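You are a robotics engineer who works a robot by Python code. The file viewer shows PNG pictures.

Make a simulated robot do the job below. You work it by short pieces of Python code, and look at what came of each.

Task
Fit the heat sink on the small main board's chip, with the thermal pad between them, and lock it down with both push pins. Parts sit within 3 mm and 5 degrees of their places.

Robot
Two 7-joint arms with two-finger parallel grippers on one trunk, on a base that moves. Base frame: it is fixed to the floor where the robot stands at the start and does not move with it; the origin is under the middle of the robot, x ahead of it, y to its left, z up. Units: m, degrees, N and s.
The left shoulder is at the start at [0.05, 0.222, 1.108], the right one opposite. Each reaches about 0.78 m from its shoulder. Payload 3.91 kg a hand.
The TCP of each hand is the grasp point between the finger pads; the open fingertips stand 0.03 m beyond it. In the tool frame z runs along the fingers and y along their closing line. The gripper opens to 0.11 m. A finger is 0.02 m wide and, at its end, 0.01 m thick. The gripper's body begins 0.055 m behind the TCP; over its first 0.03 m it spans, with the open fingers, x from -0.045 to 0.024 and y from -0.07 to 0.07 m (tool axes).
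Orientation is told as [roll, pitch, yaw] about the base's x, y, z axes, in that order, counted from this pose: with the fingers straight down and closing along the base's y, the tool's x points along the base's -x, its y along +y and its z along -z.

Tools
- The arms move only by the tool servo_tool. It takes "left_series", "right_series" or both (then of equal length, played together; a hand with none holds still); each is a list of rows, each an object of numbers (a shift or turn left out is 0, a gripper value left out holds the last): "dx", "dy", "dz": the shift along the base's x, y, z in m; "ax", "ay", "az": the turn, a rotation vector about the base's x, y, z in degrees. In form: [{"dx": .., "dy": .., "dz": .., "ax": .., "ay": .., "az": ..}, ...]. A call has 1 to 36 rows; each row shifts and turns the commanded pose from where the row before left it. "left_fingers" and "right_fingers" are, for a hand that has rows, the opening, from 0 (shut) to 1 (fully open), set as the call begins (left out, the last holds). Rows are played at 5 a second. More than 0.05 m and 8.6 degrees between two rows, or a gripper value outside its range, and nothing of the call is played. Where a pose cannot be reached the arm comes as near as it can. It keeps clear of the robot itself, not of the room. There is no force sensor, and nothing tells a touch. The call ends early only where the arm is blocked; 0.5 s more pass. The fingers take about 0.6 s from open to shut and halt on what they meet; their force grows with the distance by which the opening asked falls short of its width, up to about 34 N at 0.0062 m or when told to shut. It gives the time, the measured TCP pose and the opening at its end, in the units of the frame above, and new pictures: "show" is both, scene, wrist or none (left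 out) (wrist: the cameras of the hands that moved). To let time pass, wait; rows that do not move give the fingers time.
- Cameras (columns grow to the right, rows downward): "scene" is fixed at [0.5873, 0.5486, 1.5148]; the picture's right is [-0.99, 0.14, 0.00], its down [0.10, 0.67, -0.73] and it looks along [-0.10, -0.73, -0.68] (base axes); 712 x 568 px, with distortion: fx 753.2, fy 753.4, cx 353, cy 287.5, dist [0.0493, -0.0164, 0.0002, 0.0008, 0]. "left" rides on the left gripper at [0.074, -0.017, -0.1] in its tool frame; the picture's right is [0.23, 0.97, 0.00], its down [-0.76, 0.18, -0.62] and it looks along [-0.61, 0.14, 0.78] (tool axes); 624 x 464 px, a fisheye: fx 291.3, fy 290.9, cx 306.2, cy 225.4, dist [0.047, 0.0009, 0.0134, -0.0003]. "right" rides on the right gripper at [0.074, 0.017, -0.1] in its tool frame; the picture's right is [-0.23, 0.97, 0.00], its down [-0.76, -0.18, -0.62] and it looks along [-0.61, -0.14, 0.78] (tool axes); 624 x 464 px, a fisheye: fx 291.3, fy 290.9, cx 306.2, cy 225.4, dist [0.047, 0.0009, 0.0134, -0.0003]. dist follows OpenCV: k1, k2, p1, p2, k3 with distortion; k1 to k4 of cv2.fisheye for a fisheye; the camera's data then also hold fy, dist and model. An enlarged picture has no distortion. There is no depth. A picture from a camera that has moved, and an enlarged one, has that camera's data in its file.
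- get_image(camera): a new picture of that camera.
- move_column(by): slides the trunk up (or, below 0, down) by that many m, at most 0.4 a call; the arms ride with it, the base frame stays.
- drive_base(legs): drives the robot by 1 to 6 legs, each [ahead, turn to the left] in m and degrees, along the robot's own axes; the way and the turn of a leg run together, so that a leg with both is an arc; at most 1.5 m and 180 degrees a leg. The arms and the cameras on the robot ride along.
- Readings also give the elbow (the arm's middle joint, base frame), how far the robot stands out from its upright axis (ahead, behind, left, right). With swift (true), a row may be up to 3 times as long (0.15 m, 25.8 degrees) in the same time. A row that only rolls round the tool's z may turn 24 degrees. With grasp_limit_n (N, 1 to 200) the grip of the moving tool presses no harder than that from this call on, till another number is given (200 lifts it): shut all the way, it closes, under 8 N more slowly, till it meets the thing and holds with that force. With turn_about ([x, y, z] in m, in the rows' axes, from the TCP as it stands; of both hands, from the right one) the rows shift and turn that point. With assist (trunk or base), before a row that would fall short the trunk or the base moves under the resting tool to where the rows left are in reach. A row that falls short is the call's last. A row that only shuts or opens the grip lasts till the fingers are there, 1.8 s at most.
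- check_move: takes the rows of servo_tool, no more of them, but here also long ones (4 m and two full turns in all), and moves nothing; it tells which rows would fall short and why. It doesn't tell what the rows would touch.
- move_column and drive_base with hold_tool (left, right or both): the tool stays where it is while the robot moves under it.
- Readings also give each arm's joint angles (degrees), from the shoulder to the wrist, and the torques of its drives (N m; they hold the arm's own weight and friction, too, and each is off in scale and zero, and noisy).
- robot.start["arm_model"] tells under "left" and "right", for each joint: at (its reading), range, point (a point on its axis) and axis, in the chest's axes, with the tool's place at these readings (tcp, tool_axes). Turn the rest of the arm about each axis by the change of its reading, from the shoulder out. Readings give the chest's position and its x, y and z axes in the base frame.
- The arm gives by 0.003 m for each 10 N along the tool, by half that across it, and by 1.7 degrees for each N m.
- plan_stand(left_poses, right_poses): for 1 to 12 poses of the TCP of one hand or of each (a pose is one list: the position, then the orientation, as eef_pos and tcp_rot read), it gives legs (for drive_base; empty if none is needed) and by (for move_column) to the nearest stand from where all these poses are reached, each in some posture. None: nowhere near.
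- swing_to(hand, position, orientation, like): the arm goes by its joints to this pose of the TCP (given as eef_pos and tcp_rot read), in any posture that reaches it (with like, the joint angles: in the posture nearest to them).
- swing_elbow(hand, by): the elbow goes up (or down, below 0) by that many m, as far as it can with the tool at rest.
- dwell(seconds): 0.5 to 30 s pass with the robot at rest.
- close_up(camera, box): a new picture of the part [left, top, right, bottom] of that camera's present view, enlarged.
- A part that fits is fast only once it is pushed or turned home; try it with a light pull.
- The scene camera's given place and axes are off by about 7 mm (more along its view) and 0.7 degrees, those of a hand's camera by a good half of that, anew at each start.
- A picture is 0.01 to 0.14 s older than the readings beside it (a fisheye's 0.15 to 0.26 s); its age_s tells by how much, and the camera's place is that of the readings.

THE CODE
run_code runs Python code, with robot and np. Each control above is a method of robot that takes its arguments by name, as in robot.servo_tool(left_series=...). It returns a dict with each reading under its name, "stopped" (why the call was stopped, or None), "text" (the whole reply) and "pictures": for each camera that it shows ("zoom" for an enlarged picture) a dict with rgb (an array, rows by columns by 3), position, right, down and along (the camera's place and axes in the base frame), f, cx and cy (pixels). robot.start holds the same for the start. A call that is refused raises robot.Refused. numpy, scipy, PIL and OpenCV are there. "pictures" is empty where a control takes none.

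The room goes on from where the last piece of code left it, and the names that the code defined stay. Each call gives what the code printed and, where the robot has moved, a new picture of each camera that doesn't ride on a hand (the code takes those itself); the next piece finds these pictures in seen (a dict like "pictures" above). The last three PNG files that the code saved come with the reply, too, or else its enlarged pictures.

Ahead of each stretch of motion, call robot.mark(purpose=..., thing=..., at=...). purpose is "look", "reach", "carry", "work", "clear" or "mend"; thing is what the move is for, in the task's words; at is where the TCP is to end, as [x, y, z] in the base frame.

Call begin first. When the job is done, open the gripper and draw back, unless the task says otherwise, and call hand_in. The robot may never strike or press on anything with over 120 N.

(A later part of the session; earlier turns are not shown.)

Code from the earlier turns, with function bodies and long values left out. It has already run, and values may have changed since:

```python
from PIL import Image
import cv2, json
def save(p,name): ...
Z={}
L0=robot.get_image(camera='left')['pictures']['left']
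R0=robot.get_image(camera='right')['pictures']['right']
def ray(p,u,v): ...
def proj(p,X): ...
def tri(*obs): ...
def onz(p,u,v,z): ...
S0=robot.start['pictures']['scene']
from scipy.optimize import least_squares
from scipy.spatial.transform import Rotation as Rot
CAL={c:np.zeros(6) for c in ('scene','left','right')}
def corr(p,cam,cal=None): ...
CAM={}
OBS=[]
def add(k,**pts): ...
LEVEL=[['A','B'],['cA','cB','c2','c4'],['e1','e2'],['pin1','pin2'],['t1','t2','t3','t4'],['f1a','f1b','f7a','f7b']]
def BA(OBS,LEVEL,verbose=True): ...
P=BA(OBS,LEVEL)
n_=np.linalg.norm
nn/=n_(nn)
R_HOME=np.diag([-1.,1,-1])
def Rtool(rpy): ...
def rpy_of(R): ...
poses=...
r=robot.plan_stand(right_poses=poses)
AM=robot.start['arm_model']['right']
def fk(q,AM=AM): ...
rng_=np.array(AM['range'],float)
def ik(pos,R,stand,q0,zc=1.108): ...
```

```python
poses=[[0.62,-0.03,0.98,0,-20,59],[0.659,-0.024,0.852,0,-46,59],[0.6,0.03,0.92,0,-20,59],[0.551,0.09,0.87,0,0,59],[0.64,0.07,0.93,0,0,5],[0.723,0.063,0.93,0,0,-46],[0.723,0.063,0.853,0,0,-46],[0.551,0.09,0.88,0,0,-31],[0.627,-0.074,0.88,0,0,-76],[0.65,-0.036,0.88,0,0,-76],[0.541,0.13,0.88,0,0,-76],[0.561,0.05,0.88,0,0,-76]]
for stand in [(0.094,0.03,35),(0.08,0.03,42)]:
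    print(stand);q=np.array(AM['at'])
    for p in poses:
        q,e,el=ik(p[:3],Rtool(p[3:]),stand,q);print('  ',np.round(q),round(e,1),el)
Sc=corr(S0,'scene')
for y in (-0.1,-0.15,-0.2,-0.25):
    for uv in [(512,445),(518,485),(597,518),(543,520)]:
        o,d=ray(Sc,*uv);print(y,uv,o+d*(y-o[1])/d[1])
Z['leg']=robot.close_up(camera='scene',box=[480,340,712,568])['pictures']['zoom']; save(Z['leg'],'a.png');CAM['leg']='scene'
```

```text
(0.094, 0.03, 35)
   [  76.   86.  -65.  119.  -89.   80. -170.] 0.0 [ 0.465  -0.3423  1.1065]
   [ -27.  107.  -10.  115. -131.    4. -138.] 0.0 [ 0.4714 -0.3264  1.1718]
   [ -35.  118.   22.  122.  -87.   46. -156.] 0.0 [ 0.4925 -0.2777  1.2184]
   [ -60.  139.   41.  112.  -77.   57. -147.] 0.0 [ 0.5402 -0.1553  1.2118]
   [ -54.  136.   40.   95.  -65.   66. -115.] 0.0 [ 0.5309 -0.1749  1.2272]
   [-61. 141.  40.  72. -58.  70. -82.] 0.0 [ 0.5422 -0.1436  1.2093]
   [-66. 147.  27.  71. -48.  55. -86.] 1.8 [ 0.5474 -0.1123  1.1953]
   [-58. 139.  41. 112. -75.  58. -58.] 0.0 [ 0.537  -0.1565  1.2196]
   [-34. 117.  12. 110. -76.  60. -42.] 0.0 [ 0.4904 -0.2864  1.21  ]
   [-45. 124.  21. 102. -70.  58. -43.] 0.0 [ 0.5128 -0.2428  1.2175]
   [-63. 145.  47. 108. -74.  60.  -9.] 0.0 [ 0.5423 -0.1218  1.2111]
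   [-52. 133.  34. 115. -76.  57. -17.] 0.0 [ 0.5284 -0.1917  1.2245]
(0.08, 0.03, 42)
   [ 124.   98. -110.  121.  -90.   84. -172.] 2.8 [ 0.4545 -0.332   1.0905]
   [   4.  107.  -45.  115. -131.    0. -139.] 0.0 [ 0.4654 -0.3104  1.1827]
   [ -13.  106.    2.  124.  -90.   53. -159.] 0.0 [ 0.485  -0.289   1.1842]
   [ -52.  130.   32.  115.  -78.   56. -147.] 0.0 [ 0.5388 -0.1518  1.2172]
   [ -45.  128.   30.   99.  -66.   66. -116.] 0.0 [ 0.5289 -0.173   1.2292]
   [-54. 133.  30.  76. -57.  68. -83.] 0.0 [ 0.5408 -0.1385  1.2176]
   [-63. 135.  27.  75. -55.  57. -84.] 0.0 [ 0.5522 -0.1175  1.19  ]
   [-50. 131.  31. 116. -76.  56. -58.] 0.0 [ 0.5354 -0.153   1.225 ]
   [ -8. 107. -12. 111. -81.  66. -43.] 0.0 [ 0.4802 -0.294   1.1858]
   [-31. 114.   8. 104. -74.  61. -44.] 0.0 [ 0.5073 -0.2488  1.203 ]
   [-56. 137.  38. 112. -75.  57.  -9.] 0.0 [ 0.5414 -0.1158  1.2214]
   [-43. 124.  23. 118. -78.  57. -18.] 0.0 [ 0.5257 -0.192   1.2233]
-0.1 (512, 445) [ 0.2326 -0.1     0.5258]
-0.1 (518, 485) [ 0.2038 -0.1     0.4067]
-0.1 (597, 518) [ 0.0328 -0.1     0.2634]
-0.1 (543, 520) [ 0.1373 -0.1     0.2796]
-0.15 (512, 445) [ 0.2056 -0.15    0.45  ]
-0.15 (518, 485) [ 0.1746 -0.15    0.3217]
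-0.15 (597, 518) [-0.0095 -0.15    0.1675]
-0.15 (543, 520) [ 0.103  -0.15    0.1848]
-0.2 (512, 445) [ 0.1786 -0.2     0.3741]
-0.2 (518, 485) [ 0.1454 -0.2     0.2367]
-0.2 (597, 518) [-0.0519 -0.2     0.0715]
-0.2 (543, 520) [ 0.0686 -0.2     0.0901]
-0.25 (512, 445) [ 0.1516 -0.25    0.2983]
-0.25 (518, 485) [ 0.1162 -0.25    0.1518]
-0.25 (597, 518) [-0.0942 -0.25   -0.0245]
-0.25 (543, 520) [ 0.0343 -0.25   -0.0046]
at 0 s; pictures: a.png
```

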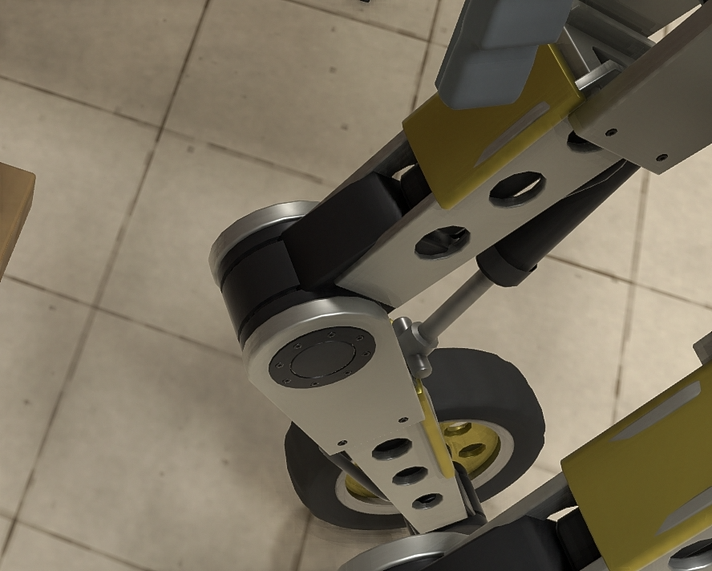

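```python
def ik2(pos,R,stand,q0,zc=1.108,w=0.01):
    x,y,h=stand;Rb=Rot.from_euler('z',h,degrees=True).as_matrix()
    pc=Rb.T@(np.array(pos)-[x,y,zc]);Rc=Rb.T@R
    qn=np.array([70,40,-70,90,-80,70,-80.])
    def res(q):
        p,Rr,_=fk(q);mid=(q-rng_.mean(1))/(rng_[:,1]-rng_[:,0])*2
        return np.r_[(p-pc)*1000,np.degrees(Rot.from_matrix(Rr@Rc.T).as_rotvec())*3,0.5*mid**5,w*(q-qn)[:3]]
    s=least_squares(res,np.clip(q0,rng_[:,0]+.1,rng_[:,1]-.1),bounds=(rng_[:,0],rng_[:,1]))
    return s.x,n_(s.fun[:6]),Rb@fk(s.x)[2][3]+[x,y,zc]
for stand in [(0.094,0.03,35),(0.11,0.05,25),(0.10,0.09,25)]:
    x,y,h=stand;Rb=Rot.from_euler('z',h,degrees=True).as_matrix()
    print(stand,'knee',Rb@[0.21,-0.17,0]+[x,y,0]);q=np.array(AM['at'])
    for p in poses:
        q,e,el=ik2(p[:3],Rtool(p[3:]),stand,q);print('  ',np.round(q),round(e,1),el)
```

```text
(0.094, 0.03, 35) knee [0.3635 0.0112 0.    ]
   [  75.   86.  -64.  119.  -89.   80. -170.] 0.0 [ 0.465  -0.3423  1.1062]
   [  -8.   94.  -20.  115. -105.   17. -172.] 0.1 [ 0.4499 -0.3551  1.1195]
   [  70.   76.  -69.  122. -101.   75. -158.] 0.0 [ 0.4973 -0.3055  1.083 ]
   [  72.   52.  -77.  112. -101.   93. -146.] 0.0 [ 0.5453 -0.1985  1.0504]
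   [  80.   54.  -74.   95.  -95.   98. -110.] 0.0 [ 0.549  -0.2009  1.0793]
   [ 82.  47. -73.  72. -99.  98. -76.] 0.0 [ 0.556  -0.1695  1.0824]
   [  73.   47.  -73.   71. -103.   90.  -77.] 0.0 [ 0.551  -0.1688  1.0481]
   [  72.   52.  -76.  112. -100.   94.  -56.] 0.0 [ 0.5459 -0.1981  1.053 ]
   [ 67.  80. -72. 110. -95.  87. -40.] 0.0 [ 0.4826 -0.3234  1.087 ]
   [ 69.  71. -71. 102. -97.  90. -39.] 0.0 [ 0.5088 -0.2878  1.0732]
   [  74.   45.  -77.  108. -100.   95.   -8.] 0.0 [ 0.553  -0.1578  1.0503]
   [ 71.  60. -74. 115. -99.  93. -16.] 0.0 [ 0.5336 -0.2372  1.0583]
(0.11, 0.05, 25) knee [ 0.3722 -0.0153  0.    ]
   [  76.   72.  -63.  116.  -91.   84. -171.] 0.0 [ 0.463  -0.3375  1.0902]
   [ 114.   74. -144.  112. -102.   14. -172.] 0.1 [ 0.4516 -0.3481  1.1314]
   [  72.   63.  -70.  118. -102.   78. -160.] 0.0 [ 0.4895 -0.3021  1.067 ]
   [  74.   41.  -80.  108. -101.   93. -149.] 0.0 [ 0.5332 -0.1978  1.0466]
   [  82.   42.  -76.   91.  -96.   98. -112.] 0.0 [ 0.5385 -0.1973  1.0798]
   [ 84.  35. -75.  66. -99.  98. -78.] 0.0 [ 0.5449 -0.1614  1.0841]
   [  75.   34.  -75.   65. -104.   91.  -80.] 0.0 [ 0.5393 -0.1597  1.045 ]
   [  75.   41.  -78.  108. -101.   95.  -59.] 0.0 [ 0.5338 -0.1974  1.0491]
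   [ 69.  68. -72. 106. -98.  91. -42.] 0.0 [ 0.4758 -0.3199  1.0676]
   [ 72.  59. -73.  98. -99.  93. -41.] 0.0 [ 0.5009 -0.283   1.0601]
   [  76.   34.  -80.  104. -101.   95.  -10.] 0.0 [ 0.5402 -0.1579  1.0483]
   [  73.   49.  -77.  112. -100.   94.  -18.] 0.0 [ 0.5225 -0.2355  1.0512]
(0.1, 0.09, 25) knee [0.3622 0.0247 0.    ]
   [  86.   79.  -75.  117.  -90.   81. -172.] 14.2 [ 0.4308 -0.3189  1.1072]
   [ 118.   80. -147.  112. -106.   15. -172.] 14.0 [ 0.4193 -0.3276  1.1225]
   [  71.   71.  -70.  119.  -99.   75. -167.] 0.0 [ 0.4568 -0.2918  1.0762]
   [  73.   49.  -78.  111. -101.   93. -153.] 0.0 [ 0.512  -0.1958  1.0495]
   [  81.   48.  -75.   93.  -96.   98. -116.] 0.0 [ 0.5192 -0.189   1.0793]
   [ 83.  40. -75.  68. -99.  98. -82.] 0.0 [ 0.5306 -0.1491  1.0834]
   [  74.   39.  -74.   67. -104.   90.  -83.] 0.0 [ 0.5254 -0.1474  1.0462]
   [  73.   49.  -77.  112. -100.   94.  -63.] 0.0 [ 0.5125 -0.1955  1.0512]
   [ 68.  73. -72. 105. -97.  89. -48.] 0.0 [ 0.4482 -0.3006  1.0751]
   [ 71.  64. -72.  98. -98.  92. -47.] 0.0 [ 0.4761 -0.2664  1.0651]
   [  75.   41.  -78.  108. -101.   95.  -14.] 0.0 [ 0.5238 -0.1574  1.0491]
   [  71.   56.  -75.  114. -100.   94.  -23.] 0.0 [ 0.4968 -0.2311  1.0552]
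at 0 s; pictures: none, as the robot has not moved
```

```python
robot.mark(purpose='reach',thing='thermal pad',at=[0.662,-0.019,0.854])
r=robot.drive_base(legs=[[0.095,32]]);print(r['text']);LAST=r
R1=robot.get_image(camera='right')['pictures']['right'];save(R1,'a.png')
```

```text
t: 2.2
left_eef_pos: [0.2912, 0.3756, 1.1588]
left_tcp_rot: [-0.1, -0.1, 32.2]
left_finger_gap: 0.1098
left_joint angles: [120.3, 45.8, -79.8, 104.3, 120.7, -113.9, 67.3]
left_joint torques: [9.97, -1.31, 4.17, -2.53, 0.27, 0.08, -0.03]
left_elbow: [0.0723, 0.5127, 1.2246]
right_eef_pos: [0.5084, 0.1273, 1.1651]
right_tcp_rot: [0.0, 0.0, 32.0]
right_finger_gap: 0.1099
right_joint angles: [115.6, 31.9, -77.2, 89.7, -66.2, 115.1, -114.3]
right_joint torques: [10.61, -0.44, 5.14, -2.75, 0.13, 0.06, -0.18]
right_elbow: [0.5224, -0.1311, 1.2276]
trunk travel left (down, up): [-0.35, 0.132]
robot x, y, heading: [0.0894, 0.024, 31.7]
stands out: [0.453, 0.293, 0.487, 0.43]
chest position: [0.0911, 0.026, 1.1077]
chest axes: [[0.8476, 0.5306, -0.0001], [-0.5306, 0.8476, -0.0001], [0.0, 0.0002, 1.0]]
at 2 s; pictures: scene, a.png
```

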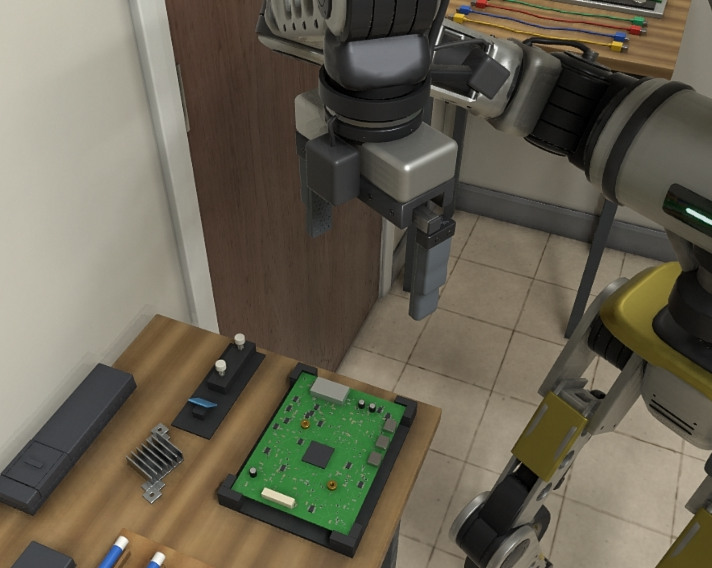

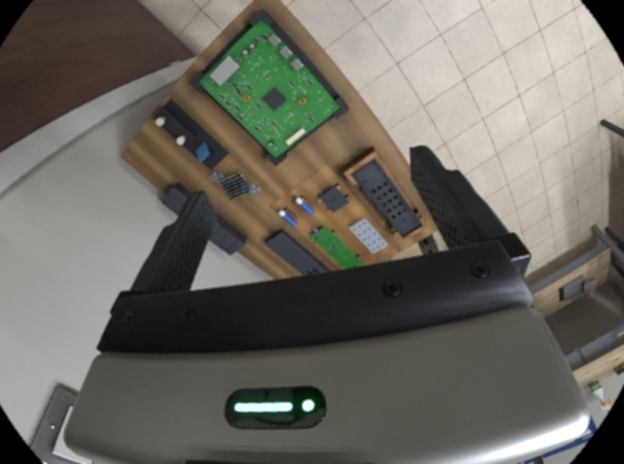

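```python
def zoom(key,cam,box,fn=None):
    Z[key]=robot.close_up(camera=cam,box=[int(round(b)) for b in box])['pictures']['zoom'];CAM[key]=cam
    if fn: save(Z[key],fn)
    return Z[key]
L1=robot.get_image(camera='left')['pictures']['left']
for p,r_,h in ((R0,robot.start,'right'),(R1,LAST,'right'),(L0,robot.start,'left'),(L1,LAST,'left')):
    Rt=Rtool(r_[h+'_tcp_rot'])
    print(h,p['position'],Rt.T@(p['position']-np.array(r_[h+'_eef_pos'])),Rt.T@p['along'],Rt.T@p['right'], r_[h+'_eef_pos'],r_[h+'_tcp_rot'])
zoom('R1b','right',[232,60,317,140],'a.png')
zoom('R1p','right',[145,100,270,210],'b.png')
zoom('S1f','scene',[295,190,455,330],'c.png')
```

```text
right [ 0.3347 -0.1203  1.2662] [ 0.0731  0.0164 -0.1014] [-0.6039 -0.1406  0.7846] [-0.2265  0.9741  0.0002] [0.408, -0.1367, 1.1649] [0.0, -0.1, 0.0]
right [0.4355 0.1009 1.2665] [ 0.0758  0.0162 -0.1014] [-0.6069 -0.1407  0.7823] [-0.2251  0.9744  0.0005] [0.5084, 0.1273, 1.1651] [0.0, 0.0, 32.0]
left [0.2845 0.1718 1.2593] [ 0.0728 -0.0177 -0.0991] [-0.6057  0.1431  0.7827] [ 0.2265  0.974  -0.0028] [0.3574, 0.1896, 1.1603] [-0.1, -0.1, 0.2]
left [0.2397 0.322  1.2588] [ 0.072  -0.0181 -0.1001] [-0.6059  0.1427  0.7826] [ 0.2269  0.9739 -0.002 ] [0.2912, 0.3756, 1.1588] [-0.1, -0.1, 32.2]
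at 2 s; pictures: a.png, b.png, c.png
```

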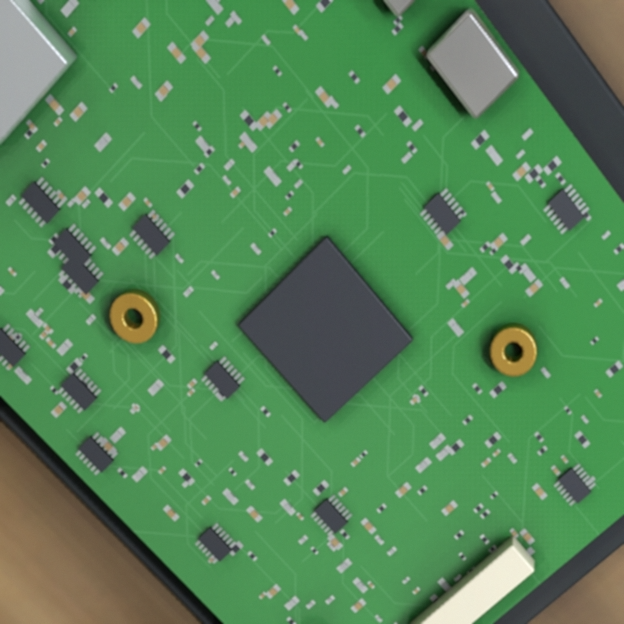

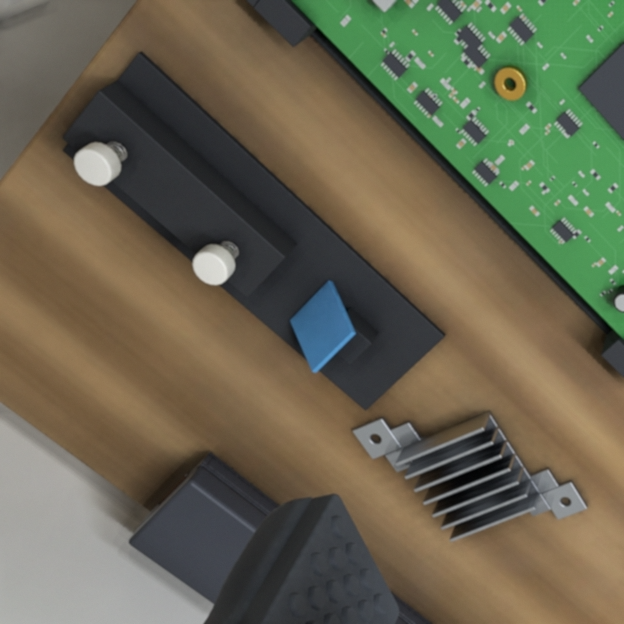

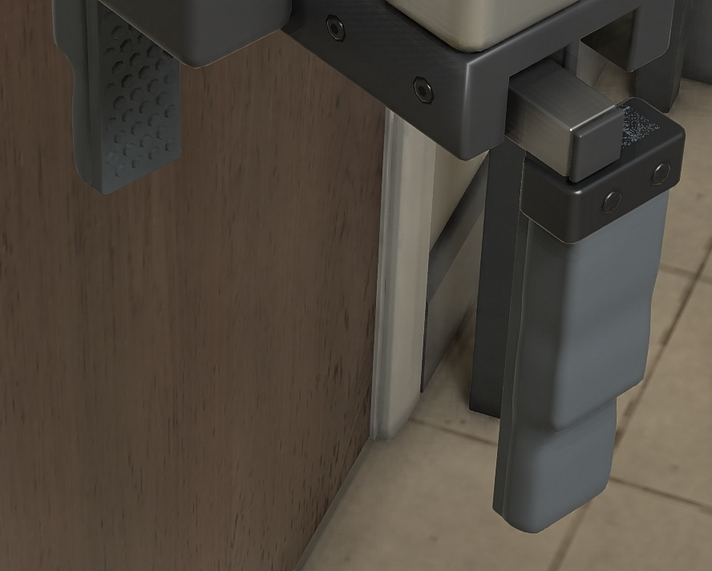

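```python
zoom('R1fa','right',[160,175,240,255]);zoom('R1fb','right',[390,130,470,210])
def overlay(key,segs,fn,pts=(),pic=None):
    p=pic or corr(Z[key],CAM[key]);im=np.ascontiguousarray(Z[key]['rgb']).astype(np.uint8).copy()
    for a,b in segs:
        q=proj(p,np.linspace(a,b,8));cv2.polylines(im,[np.int32(q*16)],False,(255,0,0),1,cv2.LINE_AA,4)
    for x in pts:
        q=proj(p,x)[0];cv2.drawMarker(im,(int(round(q[0])),int(round(q[1]))),(255,0,255),cv2.MARKER_CROSS,9,1)
    Image.fromarray(im).save(fn)
def fsegs(pos,R,gap):
    s=[]
    for sg in(-1,1):
        c=[np.array([x,sg*gap/2,z]) for x,z in((-.01,0),(-.01,.03),(.01,.03),(.01,0))]
        for i in range(3): s.append((pos+R@c[i],pos+R@c[i+1]))
    return s
sg=fsegs(np.array(LAST['right_eef_pos']),Rtool(LAST['right_tcp_rot']),0.11)
overlay('R1fa',sg,'a.png');overlay('R1fb',sg,'b.png');overlay('S1f',sg,'c.png')
```

```text
at 2 s; pictures: a.png, b.png, c.png
```

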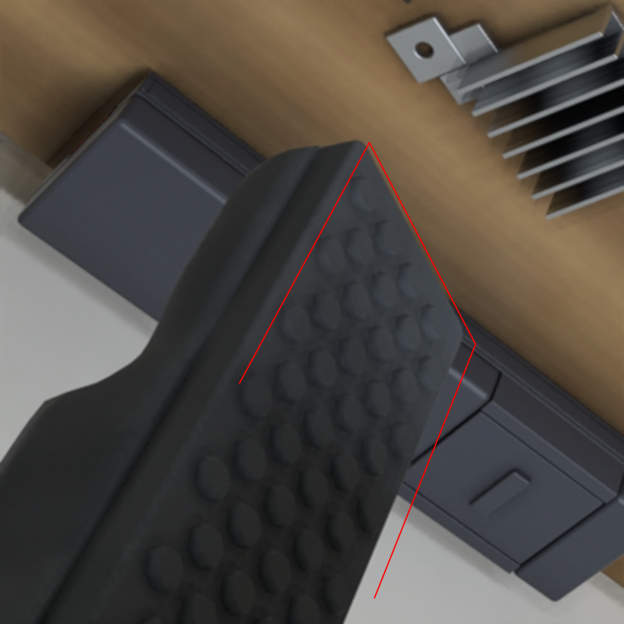

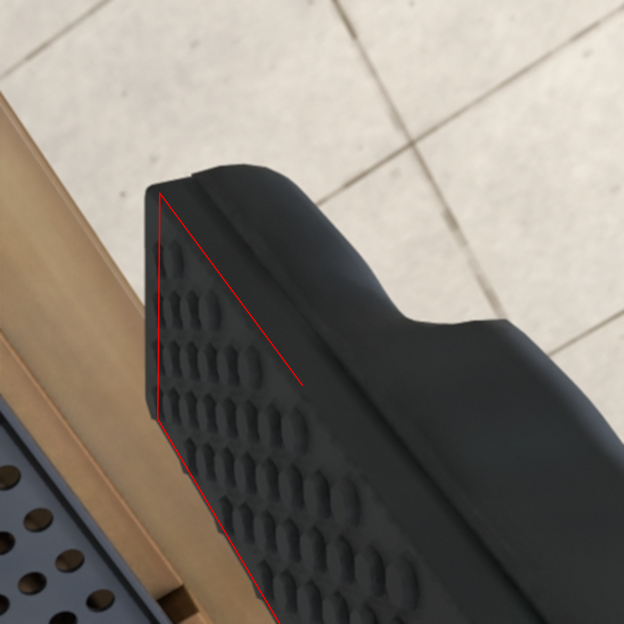

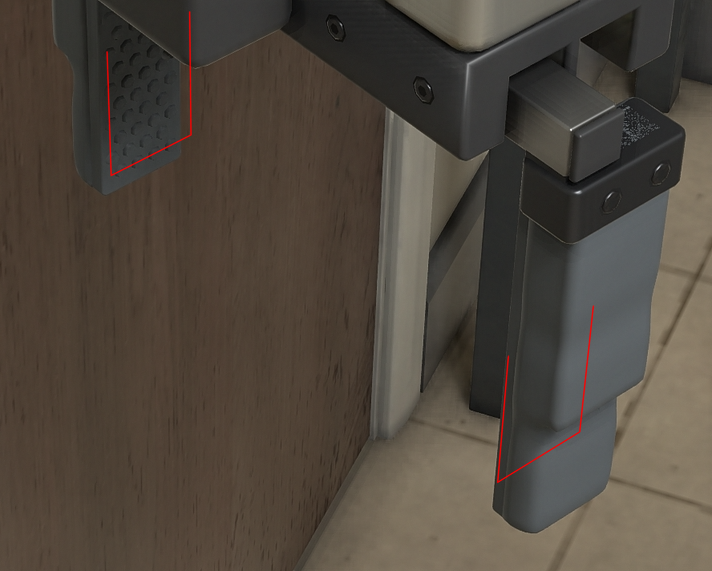

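```python
def camR(p):
    R=np.stack([p['right'],p['down'],p['along']],1).astype(float);U,_,Vt=np.linalg.svd(R);return U@Vt
POSE={};PID={}
def addpose(i,rd,pic):
    POSE[i]=dict(p=np.array(rd['right_eef_pos']),R=Rtool(rd['right_tcp_rot']),cp=np.array(pic['position']),cR=camR(pic),gap=rd['right_finger_gap'])
addpose(0,robot.start,R0);addpose(1,LAST,R1)
for k in Z: PID[k]=1 if k.startswith('R1') and k!='R1' or k=='S1f' else 0
def zoom(key,cam,box,fn=None):
    Z[key]=robot.close_up(camera=cam,box=[int(round(b)) for b in box])['pictures']['zoom'];CAM[key]=cam;PID[key]=max(POSE)
    if fn: save(Z[key],fn)
    return Z[key]
NOMR=Rot.from_matrix([POSE[i]['R'].T@POSE[i]['cR'] for i in POSE]).mean().as_matrix()
NOMP=np.array([0.074,0.017,-0.1])
add('R1b',A=(513.5,351),B=(133.5,318),cA=(412,338),c2=(326,237),cB=(238,324),c4=(324,422))
add('R1p',pin1=(94,166),pin2=(212,267),t1=(365,408),t2=(443,334),t3=(141,54),p3=(330,282),p4=(353,333),p1=(313,372),p2=(290,320),e1=(375,439),e2=(566,502),B=(509.5,84))
add('R1fa',e1=(424,50),Fmp=(360,138),Fmm=(464,333))
add('R1fb',Fpp=(146,184),Fpm=(146,408))
add('S1f',Fmm=(103,196),Fmp=(181,158),Fpm=(492,509))
add('handR',Fmm=(177,282),Fmp=(258,277))
E=lambda v:Rot.from_rotvec(v).as_matrix()
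Lg=lambda R:Rot.from_matrix(R).as_rotvec()
SOL={};RELS=[];DIST=[];TOOLPT={}
def BA(verbose=True,only=None):
    names=sorted({o[1] for o in OBS if o[1][0]!='F'});ids=sorted(POSE)
    blocks=[('scene',6),('left',6),('right',6),('nom',6),('fing',3)]+[(('pose',i),6) for i in ids]+[(n,3) for n in names]
    off={};x0=[]
    for b,m in blocks:
        off[b]=slice(len(x0),len(x0)+m)
        if b in SOL: v=SOL[b]
        elif b in CAL: v=CAL[b]
        elif m==3 and b!='fing': v=P[b] if b in P else (TOOLPT[b] if b in TOOLPT else tri(*[(cam(k),u,w) for k,n,u,w in OBS if n==b])[0])
        else: v=np.zeros(m)
        x0+=list(v)
    keys=sorted({o[0] for o in OBS});byk={k:[o for o in OBS if o[0]==k] for k in keys}
    CR={k:camR(Z[k]) for k in keys}
    def res(x,raw=False):
        g=lambda b:x[off[b]]
        T={i:(POSE[i]['p']+g(('pose',i))[:3],E(g(('pose',i))[3:])@POSE[i]['R']) for i in ids}
        nP=NOMP+g('nom')[:3];nR=NOMR@E(g('nom')[3:]);r=[];ro=[]
        Ec={c:E(g(c)[3:]) for c in CAL}
        for k in keys:
            c=CAM[k];tp,tR=T[PID[k]]
            if c=='right': cp=tp+tR@nP;cR=tR@nR
            else: cp=np.array(Z[k]['position']);cR=CR[k]
            cp=cp+cR@g(c)[:3];cR=cR@Ec[c]
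            X=[]
            for _,n,u,v in byk[k]:
                if n[0]=='F':
                    f=g('fing');X.append(tp+tR@np.array([(1 if n[2]=='p' else -1)*(0.01+f[0]),(1 if n[1]=='p' else -1)*(POSE[PID[k]]['gap']/2+f[1]),0.03+f[2]]))
                elif n in TOOLPT: X.append(tp+tR@g(n))
                else: X.append(g(n))
            c3=(np.array(X)-cp)@cR;e=c3[:,:2]/c3[:,2:]*Z[k]['f']+[Z[k]['cx'],Z[k]['cy']]-np.array([o[2:] for o in byk[k]])
            ro+=list(zip(byk[k],e));r+=list((e/np.array([[2.5 if o[1][0]=='F' else 1.2] for o in byk[k]])).ravel())
        if raw: return ro
        for c in CAL:
            s=(0.005,np.radians(.5)) if c=='scene' else (0.0027,np.radians(.27))
            r+=list(g(c)[:3]/s[0])+list(g(c)[3:]/s[1])
        r+=list(g('nom')[:3]/0.0003)+list(g('nom')[3:]/0.002)+list(g('fing')/[0.0007,0.0005,0.0005])
        for i in ids:
            tp,tR=T[i];q=POSE[i]
            r+=list(g(('pose',i))[:3]/0.0007)+list(g(('pose',i))[3:]/0.0015)
            r+=list((tp+tR@nP-q['cp'])/0.0007)+list(Lg(tR@nR@q['cR'].T)/0.0015)
        for gr in LEVEL:
            gr=[n for n in gr if n in off]
            for n in gr[1:]: r.append((g(n)[2]-g(gr[0])[2])/0.0001)
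        for a,b,d,s in DIST: r.append((n_(g(a)-g(b))-d)/s)
        return np.array(r)
    s=least_squares(res,np.array(x0),x_scale=0.001,loss='soft_l1',f_scale=2.0)
    for b,m in blocks: SOL[b]=s.x[off[b]].copy()
    for c in CAL: CAL[c]=SOL[c]
    for n in names: P[n]=SOL[n]
    sd=np.sqrt(np.diag(np.linalg.pinv(s.jac.T@s.jac)))
    if verbose:
        for c in CAL: print(c,CAL[c][:3]*1000,np.degrees(CAL[c][3:]))
        print('fing',SOL['fing']*1000)
        for i in ids[-4:]: print('pose',i,SOL[('pose',i)][:3]*1000,np.degrees(SOL[('pose',i)][3:]))
        for n in names:
            if only is None or n in only: print(n,P[n],np.round(sd[off[n]]*1000,2))
        ro=res(s.x,True);print('rms',np.sqrt(np.mean([e**2 for o,e in ro])))
        for o,e in ro:
            if np.abs(e).max()>3.5: print(o,e)
def tool(i=None):
    i=max(POSE) if i is None else i;d=SOL.get(('pose',i),np.zeros(6))
    return POSE[i]['p']+d[:3],E(d[3:])@POSE[i]['R']
def cam(k,pic=None,c=None,i=None):
    p=pic or Z[k];c=c or CAM[k]
    if c!='right': return corr(p,c)
    tp,tR=tool(PID[k] if i is None else i);nm=SOL.get('nom',np.zeros(6))
    cp=tp+tR@(NOMP+nm[:3]);cR=tR@NOMR@E(nm[3:]);cp=cp+cR@CAL['right'][:3];cR=cR@E(CAL['right'][3:])
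    q=dict(p);q['position']=cp;q['right'],q['down'],q['along']=cR.T;return q
BA()
```

```text
scene [ 3.2615 -7.4199 -3.3289] [-0.7957  0.4177 -0.5805]
left [-1.0546  0.2228 -2.6813] [-0.0957 -0.1716  0.1158]
right [ 0.6768  0.8166 -3.1774] [ 0.1442 -0.1712 -0.0738]
fing [-0.1216  0.7116  0.2314]
pose 0 [0.4304 0.1007 0.5583] [ 0.0629  0.0549 -0.0045]
pose 1 [-0.457  -1.072   0.3995] [-0.0069 -0.0486  0.0326]
A [0.538  0.1292 0.8448] [1.01 0.82 1.35]
B [0.5581 0.0502 0.8448] [1.03 0.77 1.35]
c2 [0.5299 0.0851 0.8422] [0.98 0.77 1.35]
c4 [0.5663 0.0944 0.8421] [1.06 0.8  1.35]
cA [0.5433 0.1079 0.8422] [1.02 0.79 1.35]
cB [0.5526 0.0716 0.8422] [1.02 0.78 1.35]
e1 [0.7187 0.0215 0.8237] [1.47 0.94 1.47]
e2 [0.7226 0.1032 0.8237] [1.5  0.95 1.47]
f1a [0.7489 0.0618 0.8373] [1.57 1.02 1.44]
f1b [0.7213 0.0916 0.8373] [1.47 0.94 1.44]
f7a [0.7194 0.0337 0.8373] [1.45 0.96 1.44]
f7b [0.6915 0.0644 0.8373] [1.37 0.91 1.44]
p1 [ 0.6846 -0.0013  0.8435] [1.32 0.89 1.38]
p2 [ 0.676  -0.0162  0.8253] [1.33 0.92 1.45]
p3 [ 0.6548 -0.0034  0.8257] [1.28 0.89 1.44]
p4 [0.6636 0.0112 0.8437] [1.26 0.87 1.37]
pin1 [ 0.6241 -0.0742  0.8589] [1.13 0.88 1.31]
pin2 [ 0.647  -0.0357  0.8589] [1.19 0.85 1.31]
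t1 [0.7066 0.016  0.8228] [1.46 0.94 1.44]
t2 [0.6639 0.041  0.8228] [1.33 0.88 1.44]
t3 [ 0.5958 -0.0736  0.8228] [1.13 0.91 1.44]
t4 [ 0.6376 -0.0992  0.8229] [1.27 0.99 1.44]
rms 0.8566542628981335
('Lpad', 'f1a', 386, 467) [-3.8821  4.0577]
at 2 s; pictures: none, as the robot has not moved
```

```python
from scipy.spatial.transform import Slerp
def rows_to(p0,R0_,wps,step=0.035,ang=7.5,ease=True):
    """wps: list of (pos,R); smooth path through them"""
    from scipy.interpolate import PchipInterpolator
    ps=np.array([p0]+[w[0] for w in wps],float);Rs=Rot.from_matrix([R0_]+[w[1] for w in wps])
    c=[max(n_(ps[i+1]-ps[i])/step,np.degrees((Rs[i+1]*Rs[i].inv()).magnitude())/ang,1e-3) for i in range(len(wps))]
    s=np.r_[0,np.cumsum(c)];N=int(np.ceil(s[-1]))
    fp=PchipInterpolator(s,ps) if len(wps)>1 else (lambda t:ps[0]+np.outer(t/s[-1],ps[1]-ps[0]))
    w=np.ones(N)
    if ease and N>=2: w=np.r_[0.5,np.ones(N-1),0.5]
    t=np.clip(np.r_[0,np.cumsum(w)]/w.sum()*s[-1],0,s[-1])
    pp=fp(t);RR=Slerp(s,Rs)(t);rows=[]
    for i in range(len(t)-1):
        d=pp[i+1]-pp[i];a=np.degrees((RR[i+1]*RR[i].inv()).as_rotvec())
        rows.append(dict(zip(('dx','dy','dz','ax','ay','az'),map(float,np.r_[d,a]))))
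    return rows
def visible(tp,tR,gap,X,cp=None):
    c=NOMP if cp is None else tR.T@(cp-tp);x=tR.T@(X-tp);s=c+np.outer(np.linspace(0.02,0.995,3000),x-c)
    f=(abs(s[:,0])<0.011)&(abs(s[:,1])>gap/2)&(abs(s[:,1])<gap/2+np.where(s[:,2]<0.005,0.017,0.01))&(s[:,2]<0.03)&(s[:,2]>-0.06)
    b=(abs(s[:,0])<0.025)&(abs(s[:,1])<0.062)&(s[:,2]<-0.055)&(s[:,2]>-0.2)
    b2=(s[:,0]<0)&(s[:,0]>-0.046)&(abs(s[:,1])<0.022)&(s[:,2]<-0.06)&(s[:,2]>-0.11)
    b3=(n_(s-NOMP,axis=1)<0.018)&(cp is not None)
    return not (f|b|b2|b3).any()
def padframe():
    c=np.mean([P[k] for k in('p1','p2','p3','p4')],0)
    y=P['p1']-P['p4']+P['p2']-P['p3'];y[2]=0;y/=n_(y)
    x=P['p1']+P['p4']-P['p2']-P['p3'];x-=y*(x@y);x/=n_(x)
    return c,np.stack([x,y,np.cross(x,y)],1)
pc,pR=padframe();print(pc,rpy_of(pR))
G=pc+pR@np.array([0.002,0,0.004-0.03]);print('grasp',G)
PRE=G+np.array([0,0,0.03])-pR[:,2]*0.015
names=['A','B','cA','cB','e1','e2','p1','p3','pin1','pin2','f1a','f7b']
for w in [(0.60,0.04,1.0,-45),(0.62,0.04,1.0,-45),(0.61,0.06,1.0,-40),(0.60,0.07,1.0,-30),(0.63,0.05,0.99,-45)]:
    print(w,[n for n in names if not visible(np.array(w[:3]),Rtool([0,0,w[3]]),0.11,P[n])])
print('pre',PRE,[n for n in names if not visible(PRE,pR,0.045,P[n])],'scene',[n for n in names if not visible(PRE,pR,0.045,P[n],cam('a')['position'])])
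print('G',[n for n in names if not visible(G,pR,0.045,P[n])],'scene',[n for n in names if not visible(G,pR,0.045,P[n],cam('a')['position'])])
tp,tR=tool();W1=(np.array([0.60,0.07,1.0]),Rtool([0,0,-30]))
rows=rows_to(tp,tR,[W1])+rows_to(*W1,[(PRE+[0,0,0.03],Rtool([0,38,-108])),(PRE,pR)])+rows_to(PRE,pR,[(G,pR)])
print(len(rows));print(robot.check_move(right_series=rows)['text'])
```

```text
[ 0.6698 -0.0024  0.8345] [   0.       46.6328 -120.9406]
grasp [ 0.6607 -0.0174  0.8538]
(0.6, 0.04, 1.0, -45) ['f1a']
(0.62, 0.04, 1.0, -45) ['f1a']
(0.61, 0.06, 1.0, -40) []
(0.6, 0.07, 1.0, -30) []
(0.63, 0.05, 0.99, -45) ['f1a']
pre [ 0.6551 -0.0268  0.8941] ['pin1'] scene ['pin1']
G ['pin1'] scene ['p3', 'pin1']
28
every row is in reach
at 2 s; pictures: scene
```

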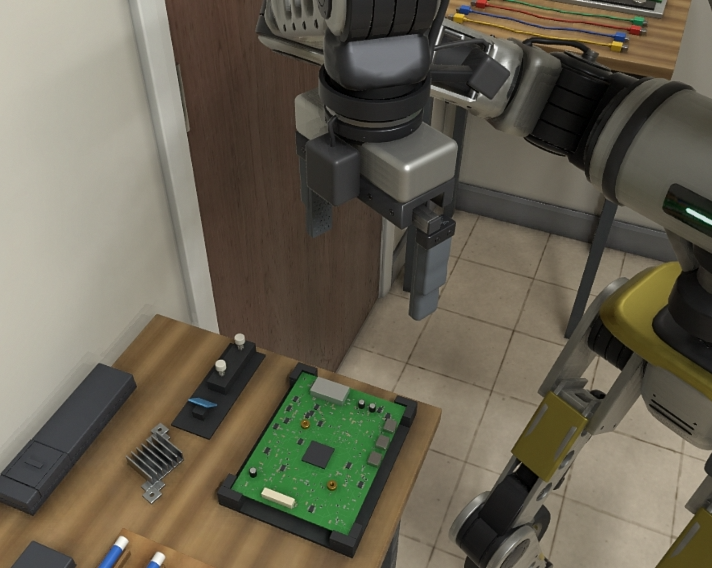

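```python
CMD=[tool()[0].copy(),tool()[1].copy()]
def go(wps,fingers=None,step=0.035,ang=7.5,ease=True,extra=0,rows=None,**kw):
    global LAST,HP
    rows=rows or rows_to(CMD[0],CMD[1],wps,step,ang,ease);rows=rows+[dict(dx=0.0)]*extra
    if fingers is not None: kw['right_fingers']=fingers
    r=robot.servo_tool(right_series=rows,**kw);LAST=r
    for w in rows:
        CMD[0]=CMD[0]+[w.get(k,0) for k in('dx','dy','dz')];CMD[1]=E(np.radians([w.get(k,0) for k in('ax','ay','az')]))@CMD[1]
    HP=robot.get_image(camera='right')['pictures']['right'];addpose(max(POSE)+1,r,HP);POSE[max(POSE)]['cmd']=(CMD[0].copy(),CMD[1].copy())
    print('rows',len(rows),'stopped',r['stopped'],'t',r['t'],'pose id',max(POSE))
    print(' cmd',CMD[0],rpy_of(CMD[1]).round(2),'\n read',r['right_eef_pos'],r['right_tcp_rot'],'gap',r['right_finger_gap'])
    print(' q',r['right_joint angles'],'tau',r['right_joint torques'],'chest',r['chest position'])
    if r['stopped']: print(r['text'])
    return r
def zoomat(key,c,pts,margin=10,fn=None,minsz=0):
    base=cam(None,HP,'right',max(POSE)) if c=='right' else corr(S0,'scene')
    q=proj(base,np.array(pts));lo=q.min(0)-margin;hi=q.max(0)+margin
    m=(lo+hi)/2;h=np.maximum((hi-lo)/2,minsz/2);W,H=(624,464) if c=='right' else (712,568)
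    return zoom(key,c,[max(0,m[0]-h[0]),max(0,m[1]-h[1]),min(W,m[0]+h[0]),min(H,m[1]+h[1])],fn)
r=go([(np.array([0.61,0.06,1.0]),Rtool([0,0,-40]))],step=0.04)
zoomat('R2b','right',[P['A'],P['B']],12,'a.png')
zoomat('R2p','right',[P[k] for k in('pin1','pin2','t1','t2','t3')],6,'b.png')
zoomat('R2s','right',[P[k] for k in('e1','e2','f1a','f7b')],12,'c.png')
```

```text
rows 11 stopped None t 4.8 pose id 2
 cmd [0.61 0.06 1.  ] [  0.   0. -40.] 
 read [0.6119, 0.0629, 1.0002] [-0.2, 0.0, -39.9] gap 0.1099
 q [112.4, 49.3, -105.2, 96.2, -75.4, 90.6, -63.0] tau [10.93, -2.45, 6.22, -2.43, 0.12, 0.05, -0.24] chest [0.0913, 0.0259, 1.1077]
at 5 s; pictures: scene, a.png, b.png, c.png
```

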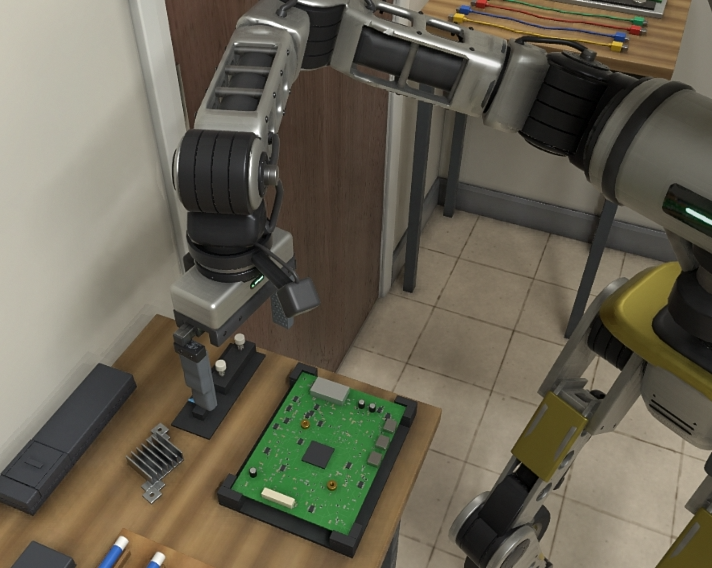

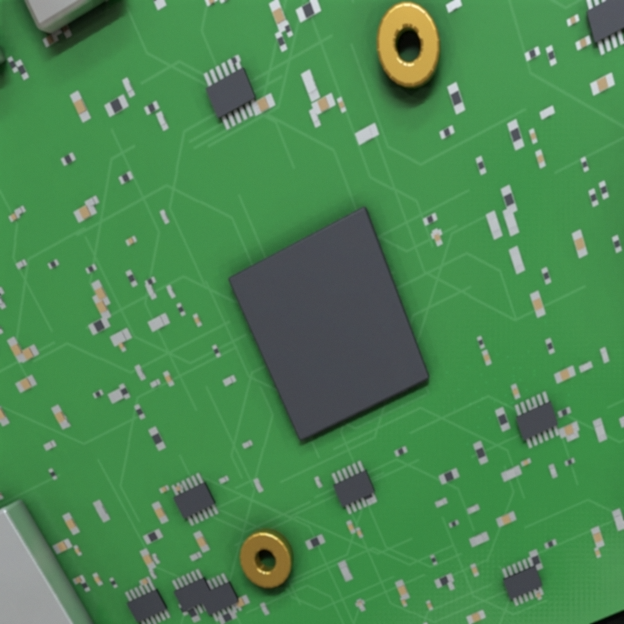

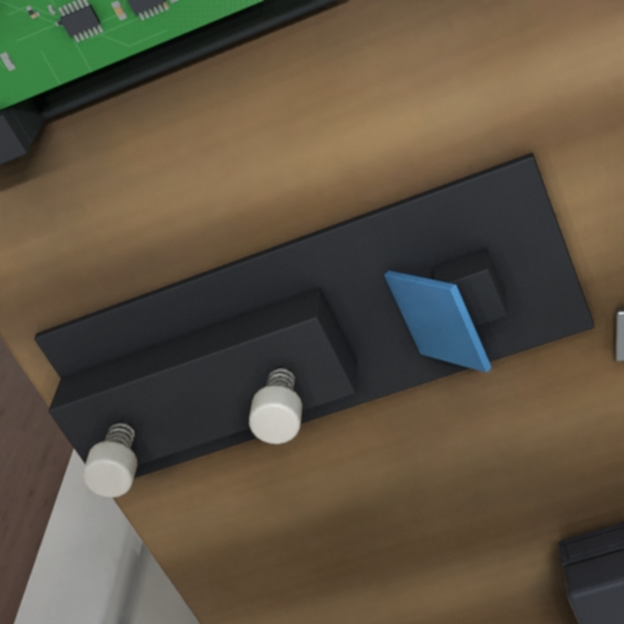

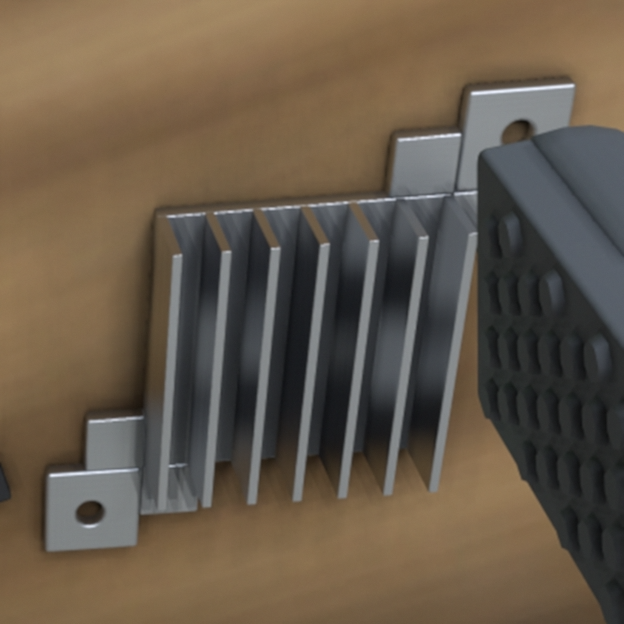

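```python
add('R2b',A=(408,43),B=(265.5,561),cA=(366,208),c2=(230,280),cB=(302,442),c4=(429,379))
add('R2p',t1=(594,327),t2=(533,155),t3=(35,336),p3=(384,274),p4=(452,288),p1=(485,372),p2=(420,354),pin2=(275,422),pin1=(108,477),k1=(318,318),k2=(353,392),k3=(49,409))
add('R2s',e1=(90.5,513),e2=(517,134),f7b=(177,254),f7a=(162,510),f1b=(473,233),f1a=(434,491))
add('pins',k1=(299,543),k2=(136,489),k3=(578,142))
OBS[:]=[o for o in OBS if not(o[0]=='Lpad' and o[1]=='f1a')]
LEVEL.append(['k1','k2','k3'])
BA()
print(tool()[0],rpy_of(tool()[1]))
zoom('S2f','scene',[165,290,310,420],'a.png')
tp,tR=tool();overlay('S2f',fsegs(tp,tR,0.111),'b.png',pic=cam('S2f'))
```

```text
scene [ 2.5651 -7.1221 -3.9776] [-0.7734  0.4383 -0.4195]
left [-0.3021  1.0385 -2.1984] [-0.0247 -0.3286  0.1275]
right [ 0.8155  0.5529 -3.4321] [ 0.1225 -0.2416 -0.1344]
fing [-0.0952  0.8088  0.2409]
pose 0 [ 0.3807 -0.2444  0.4952] [ 0.0245  0.041  -0.0915]
pose 1 [-0.0755 -1.2869  0.1883] [-0.0408 -0.0527 -0.0359]
pose 2 [-0.601  -0.4235  0.8707] [ 0.0602 -0.0452  0.2495]
A [0.5389 0.1288 0.844 ] [0.56 0.57 1.01]
B [0.5589 0.0494 0.844 ] [0.54 0.55 1.01]
c2 [0.5308 0.0844 0.8413] [0.54 0.55 1.01]
c4 [0.5672 0.0937 0.8412] [0.56 0.56 1.01]
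cA [0.5443 0.1073 0.8412] [0.55 0.56 1.01]
cB [0.5536 0.0708 0.8412] [0.55 0.55 1.01]
e1 [0.7198 0.0204 0.823 ] [0.76 0.66 1.15]
e2 [0.7237 0.1022 0.823 ] [0.77 0.67 1.15]
f1a [0.7505 0.0597 0.8364] [0.82 0.68 1.11]
f1b [0.7226 0.0904 0.8364] [0.75 0.66 1.11]
f7a [0.7206 0.0324 0.8364] [0.75 0.66 1.11]
f7b [0.6925 0.0633 0.8365] [0.69 0.63 1.11]
k1 [ 0.6455 -0.0182  0.8376] [0.65 0.94 1.42]
k2 [ 0.6656 -0.0299  0.8376] [0.69 0.97 1.42]
k3 [ 0.6075 -0.0814  0.8376] [0.62 1.06 1.42]
p1 [ 0.6855 -0.0025  0.8429] [0.68 0.63 1.1 ]
p2 [ 0.677  -0.0173  0.8248] [0.68 0.65 1.14]
p3 [ 0.6557 -0.0045  0.8251] [0.65 0.63 1.12]
p4 [0.6645 0.0102 0.8431] [0.64 0.61 1.08]
pin1 [ 0.6248 -0.0752  0.8584] [0.6  0.62 1.03]
pin2 [ 0.6478 -0.0366  0.8584] [0.62 0.6  1.03]
t1 [0.7077 0.0148 0.8223] [0.76 0.66 1.11]
t2 [0.665  0.0401 0.8223] [0.69 0.62 1.12]
t3 [ 0.5964 -0.0747  0.8223] [0.61 0.64 1.11]
t4 [ 0.6384 -0.1004  0.8223] [0.7  0.7  1.12]
rms 0.8220875891123562
[0.6113 0.0625 1.0011] [ -0.1248   0.0038 -39.6505]
at 5 s; pictures: a.png, b.png
```

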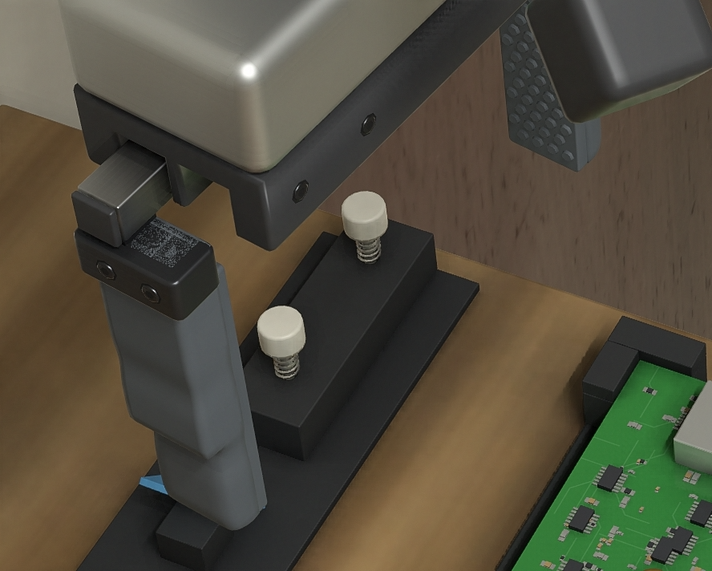

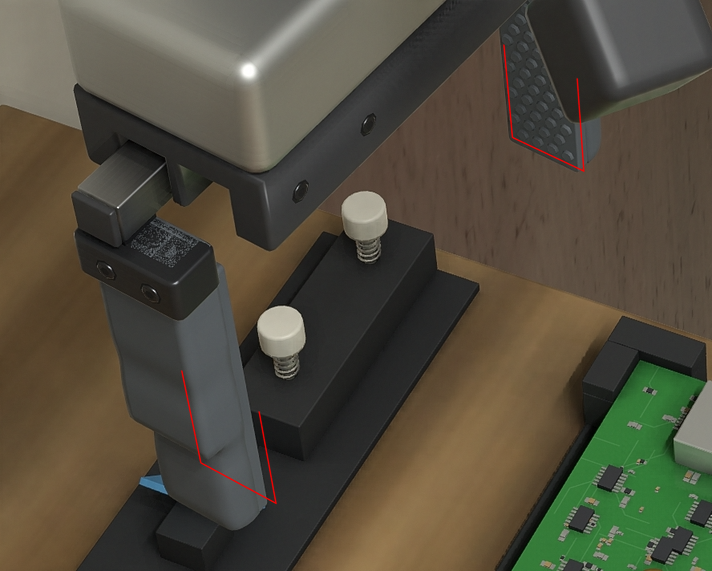

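```python
add('S2f',Fmm=(510,139),Fmp=(577,172),Fpp=(268,507))
BA(only=['p1','p2','p3','p4'])
def sync():
    t=tool();print('sync',(t[0]-CMD[0])*1000,np.degrees(Lg(t[1]@CMD[1].T)));CMD[0]=t[0].copy();CMD[1]=t[1].copy()
sync()
pc,pR=padframe();print(pc,rpy_of(pR))
G=pc+pR@np.array([0.002,0,0.004-0.03])
PRE=G+np.array([0,0,0.022])-pR[:,2]*0.012
r=go([(PRE+[0,0.004,0.035],Rtool([0,38,-108])),(PRE,pR)],fingers=0.40,step=0.04,ang=8)
zoomat('R3p','right',[P[k] for k in('p1','p2','p3','p4','t1','t2')],25,'a.png')
zoomat('S3p','scene',[P[k] for k in('p1','p2','p3','p4','pin2')],30,'b.png')
save(HP,'c.png')
```

```text
scene [ 3.7867 -6.822  -3.2574] [-0.7381  0.357  -0.3839]
left [-0.3663  1.0147 -2.2765] [-0.0325 -0.3509  0.1045]
right [ 0.9546  0.4855 -3.6512] [ 0.0823 -0.2861 -0.1691]
fing [-0.1191  0.8599  0.2382]
pose 0 [ 0.3625 -0.1071  0.5372] [ 0.036   0.0314 -0.0915]
pose 1 [-0.3243 -1.2846  0.139 ] [-0.0322 -0.0558 -0.0307]
pose 2 [-0.3627 -0.5399  0.8889] [ 0.0477 -0.018   0.2461]
p1 [ 0.6854 -0.0027  0.8433] [0.66 0.63 1.06]
p2 [ 0.6769 -0.0175  0.8252] [0.67 0.64 1.1 ]
p3 [ 0.6557 -0.0047  0.8255] [0.63 0.62 1.09]
p4 [0.6644 0.01   0.8435] [0.63 0.6  1.04]
rms 0.9721135048098177
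('S2f', 'Fmp', 577, 172) [ 4.986 -1.074]
('S2f', 'Fpp', 268, 507) [ 3.7485 -1.5647]
sync [1.5373 2.3601 1.0889] [-0.1059  0.11    0.3461]
[ 0.6706 -0.0037  0.8344] [   0.       46.6168 -121.1765]
rows 13 stopped None t 8.0 pose id 3
 cmd [ 0.657  -0.0262  0.8839] [   0.     46.62 -121.18] 
 read [0.6567, -0.0268, 0.8812] [0.0, 46.5, -121.4] gap 0.045
 q [91.0, 88.4, -110.3, 115.5, -101.4, 26.1, 3.8] tau [6.36, 0.04, 6.21, 0.13, 0.18, -0.56, -0.22] chest [0.0912, 0.0259, 1.1077]
at 8 s; pictures: scene, a.png, b.png, c.png
```

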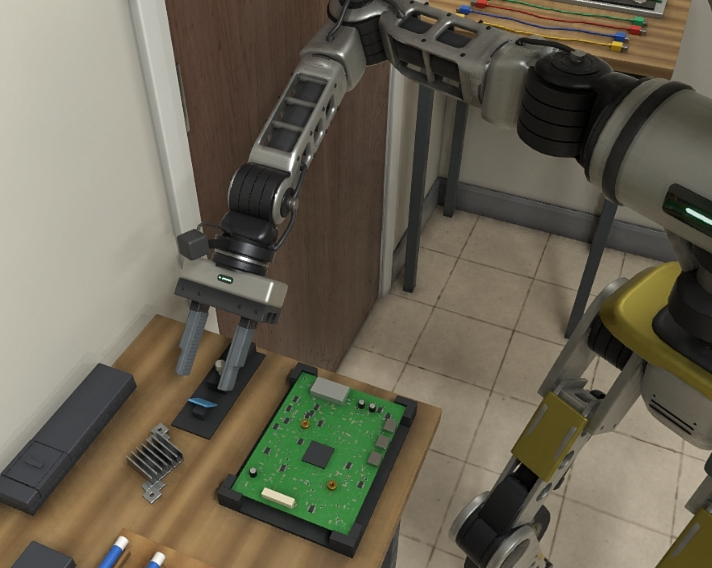

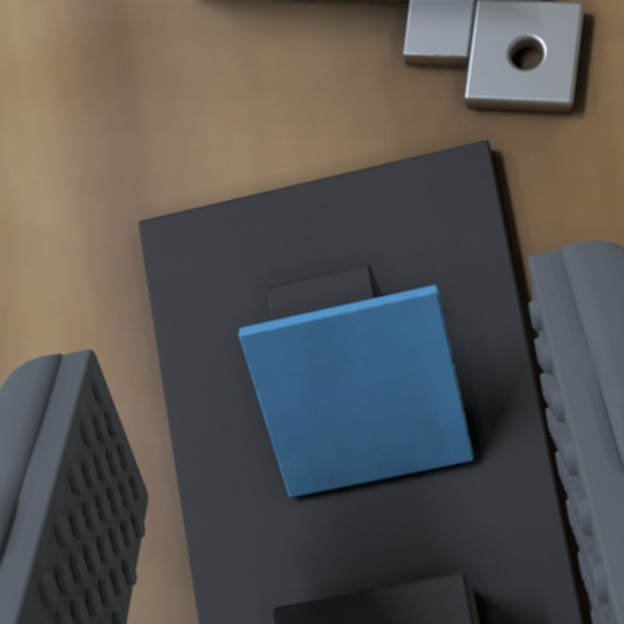

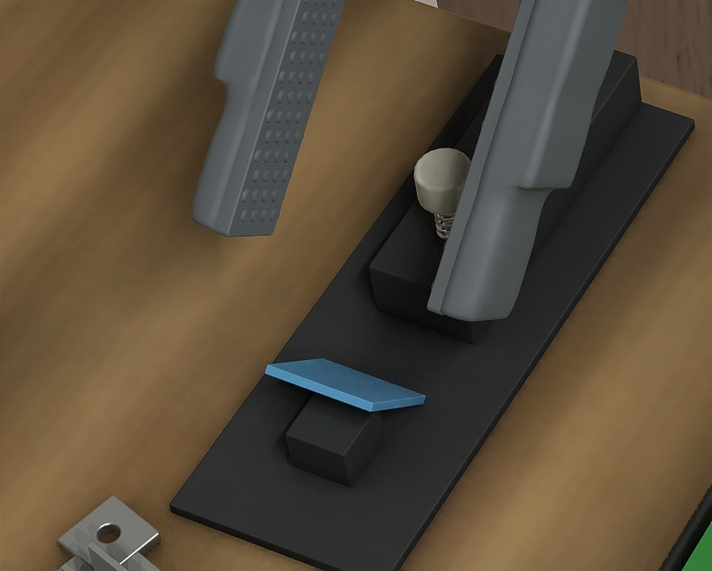

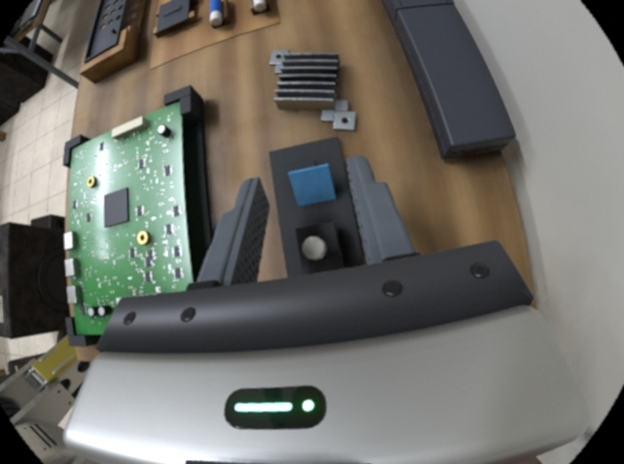

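```python
zoomat('R3s','right',[P[k] for k in('e1','e2','f1a','f7b')],12,'a.png')
zoomat('R3b','right',[P['A'],P['B']],12,'b.png')
zoomat('R3k','right',[P['pin2'],P['k1'],P['k2']],20,'c.png')
```

```text
at 8 s; pictures: a.png, b.png, c.png
```

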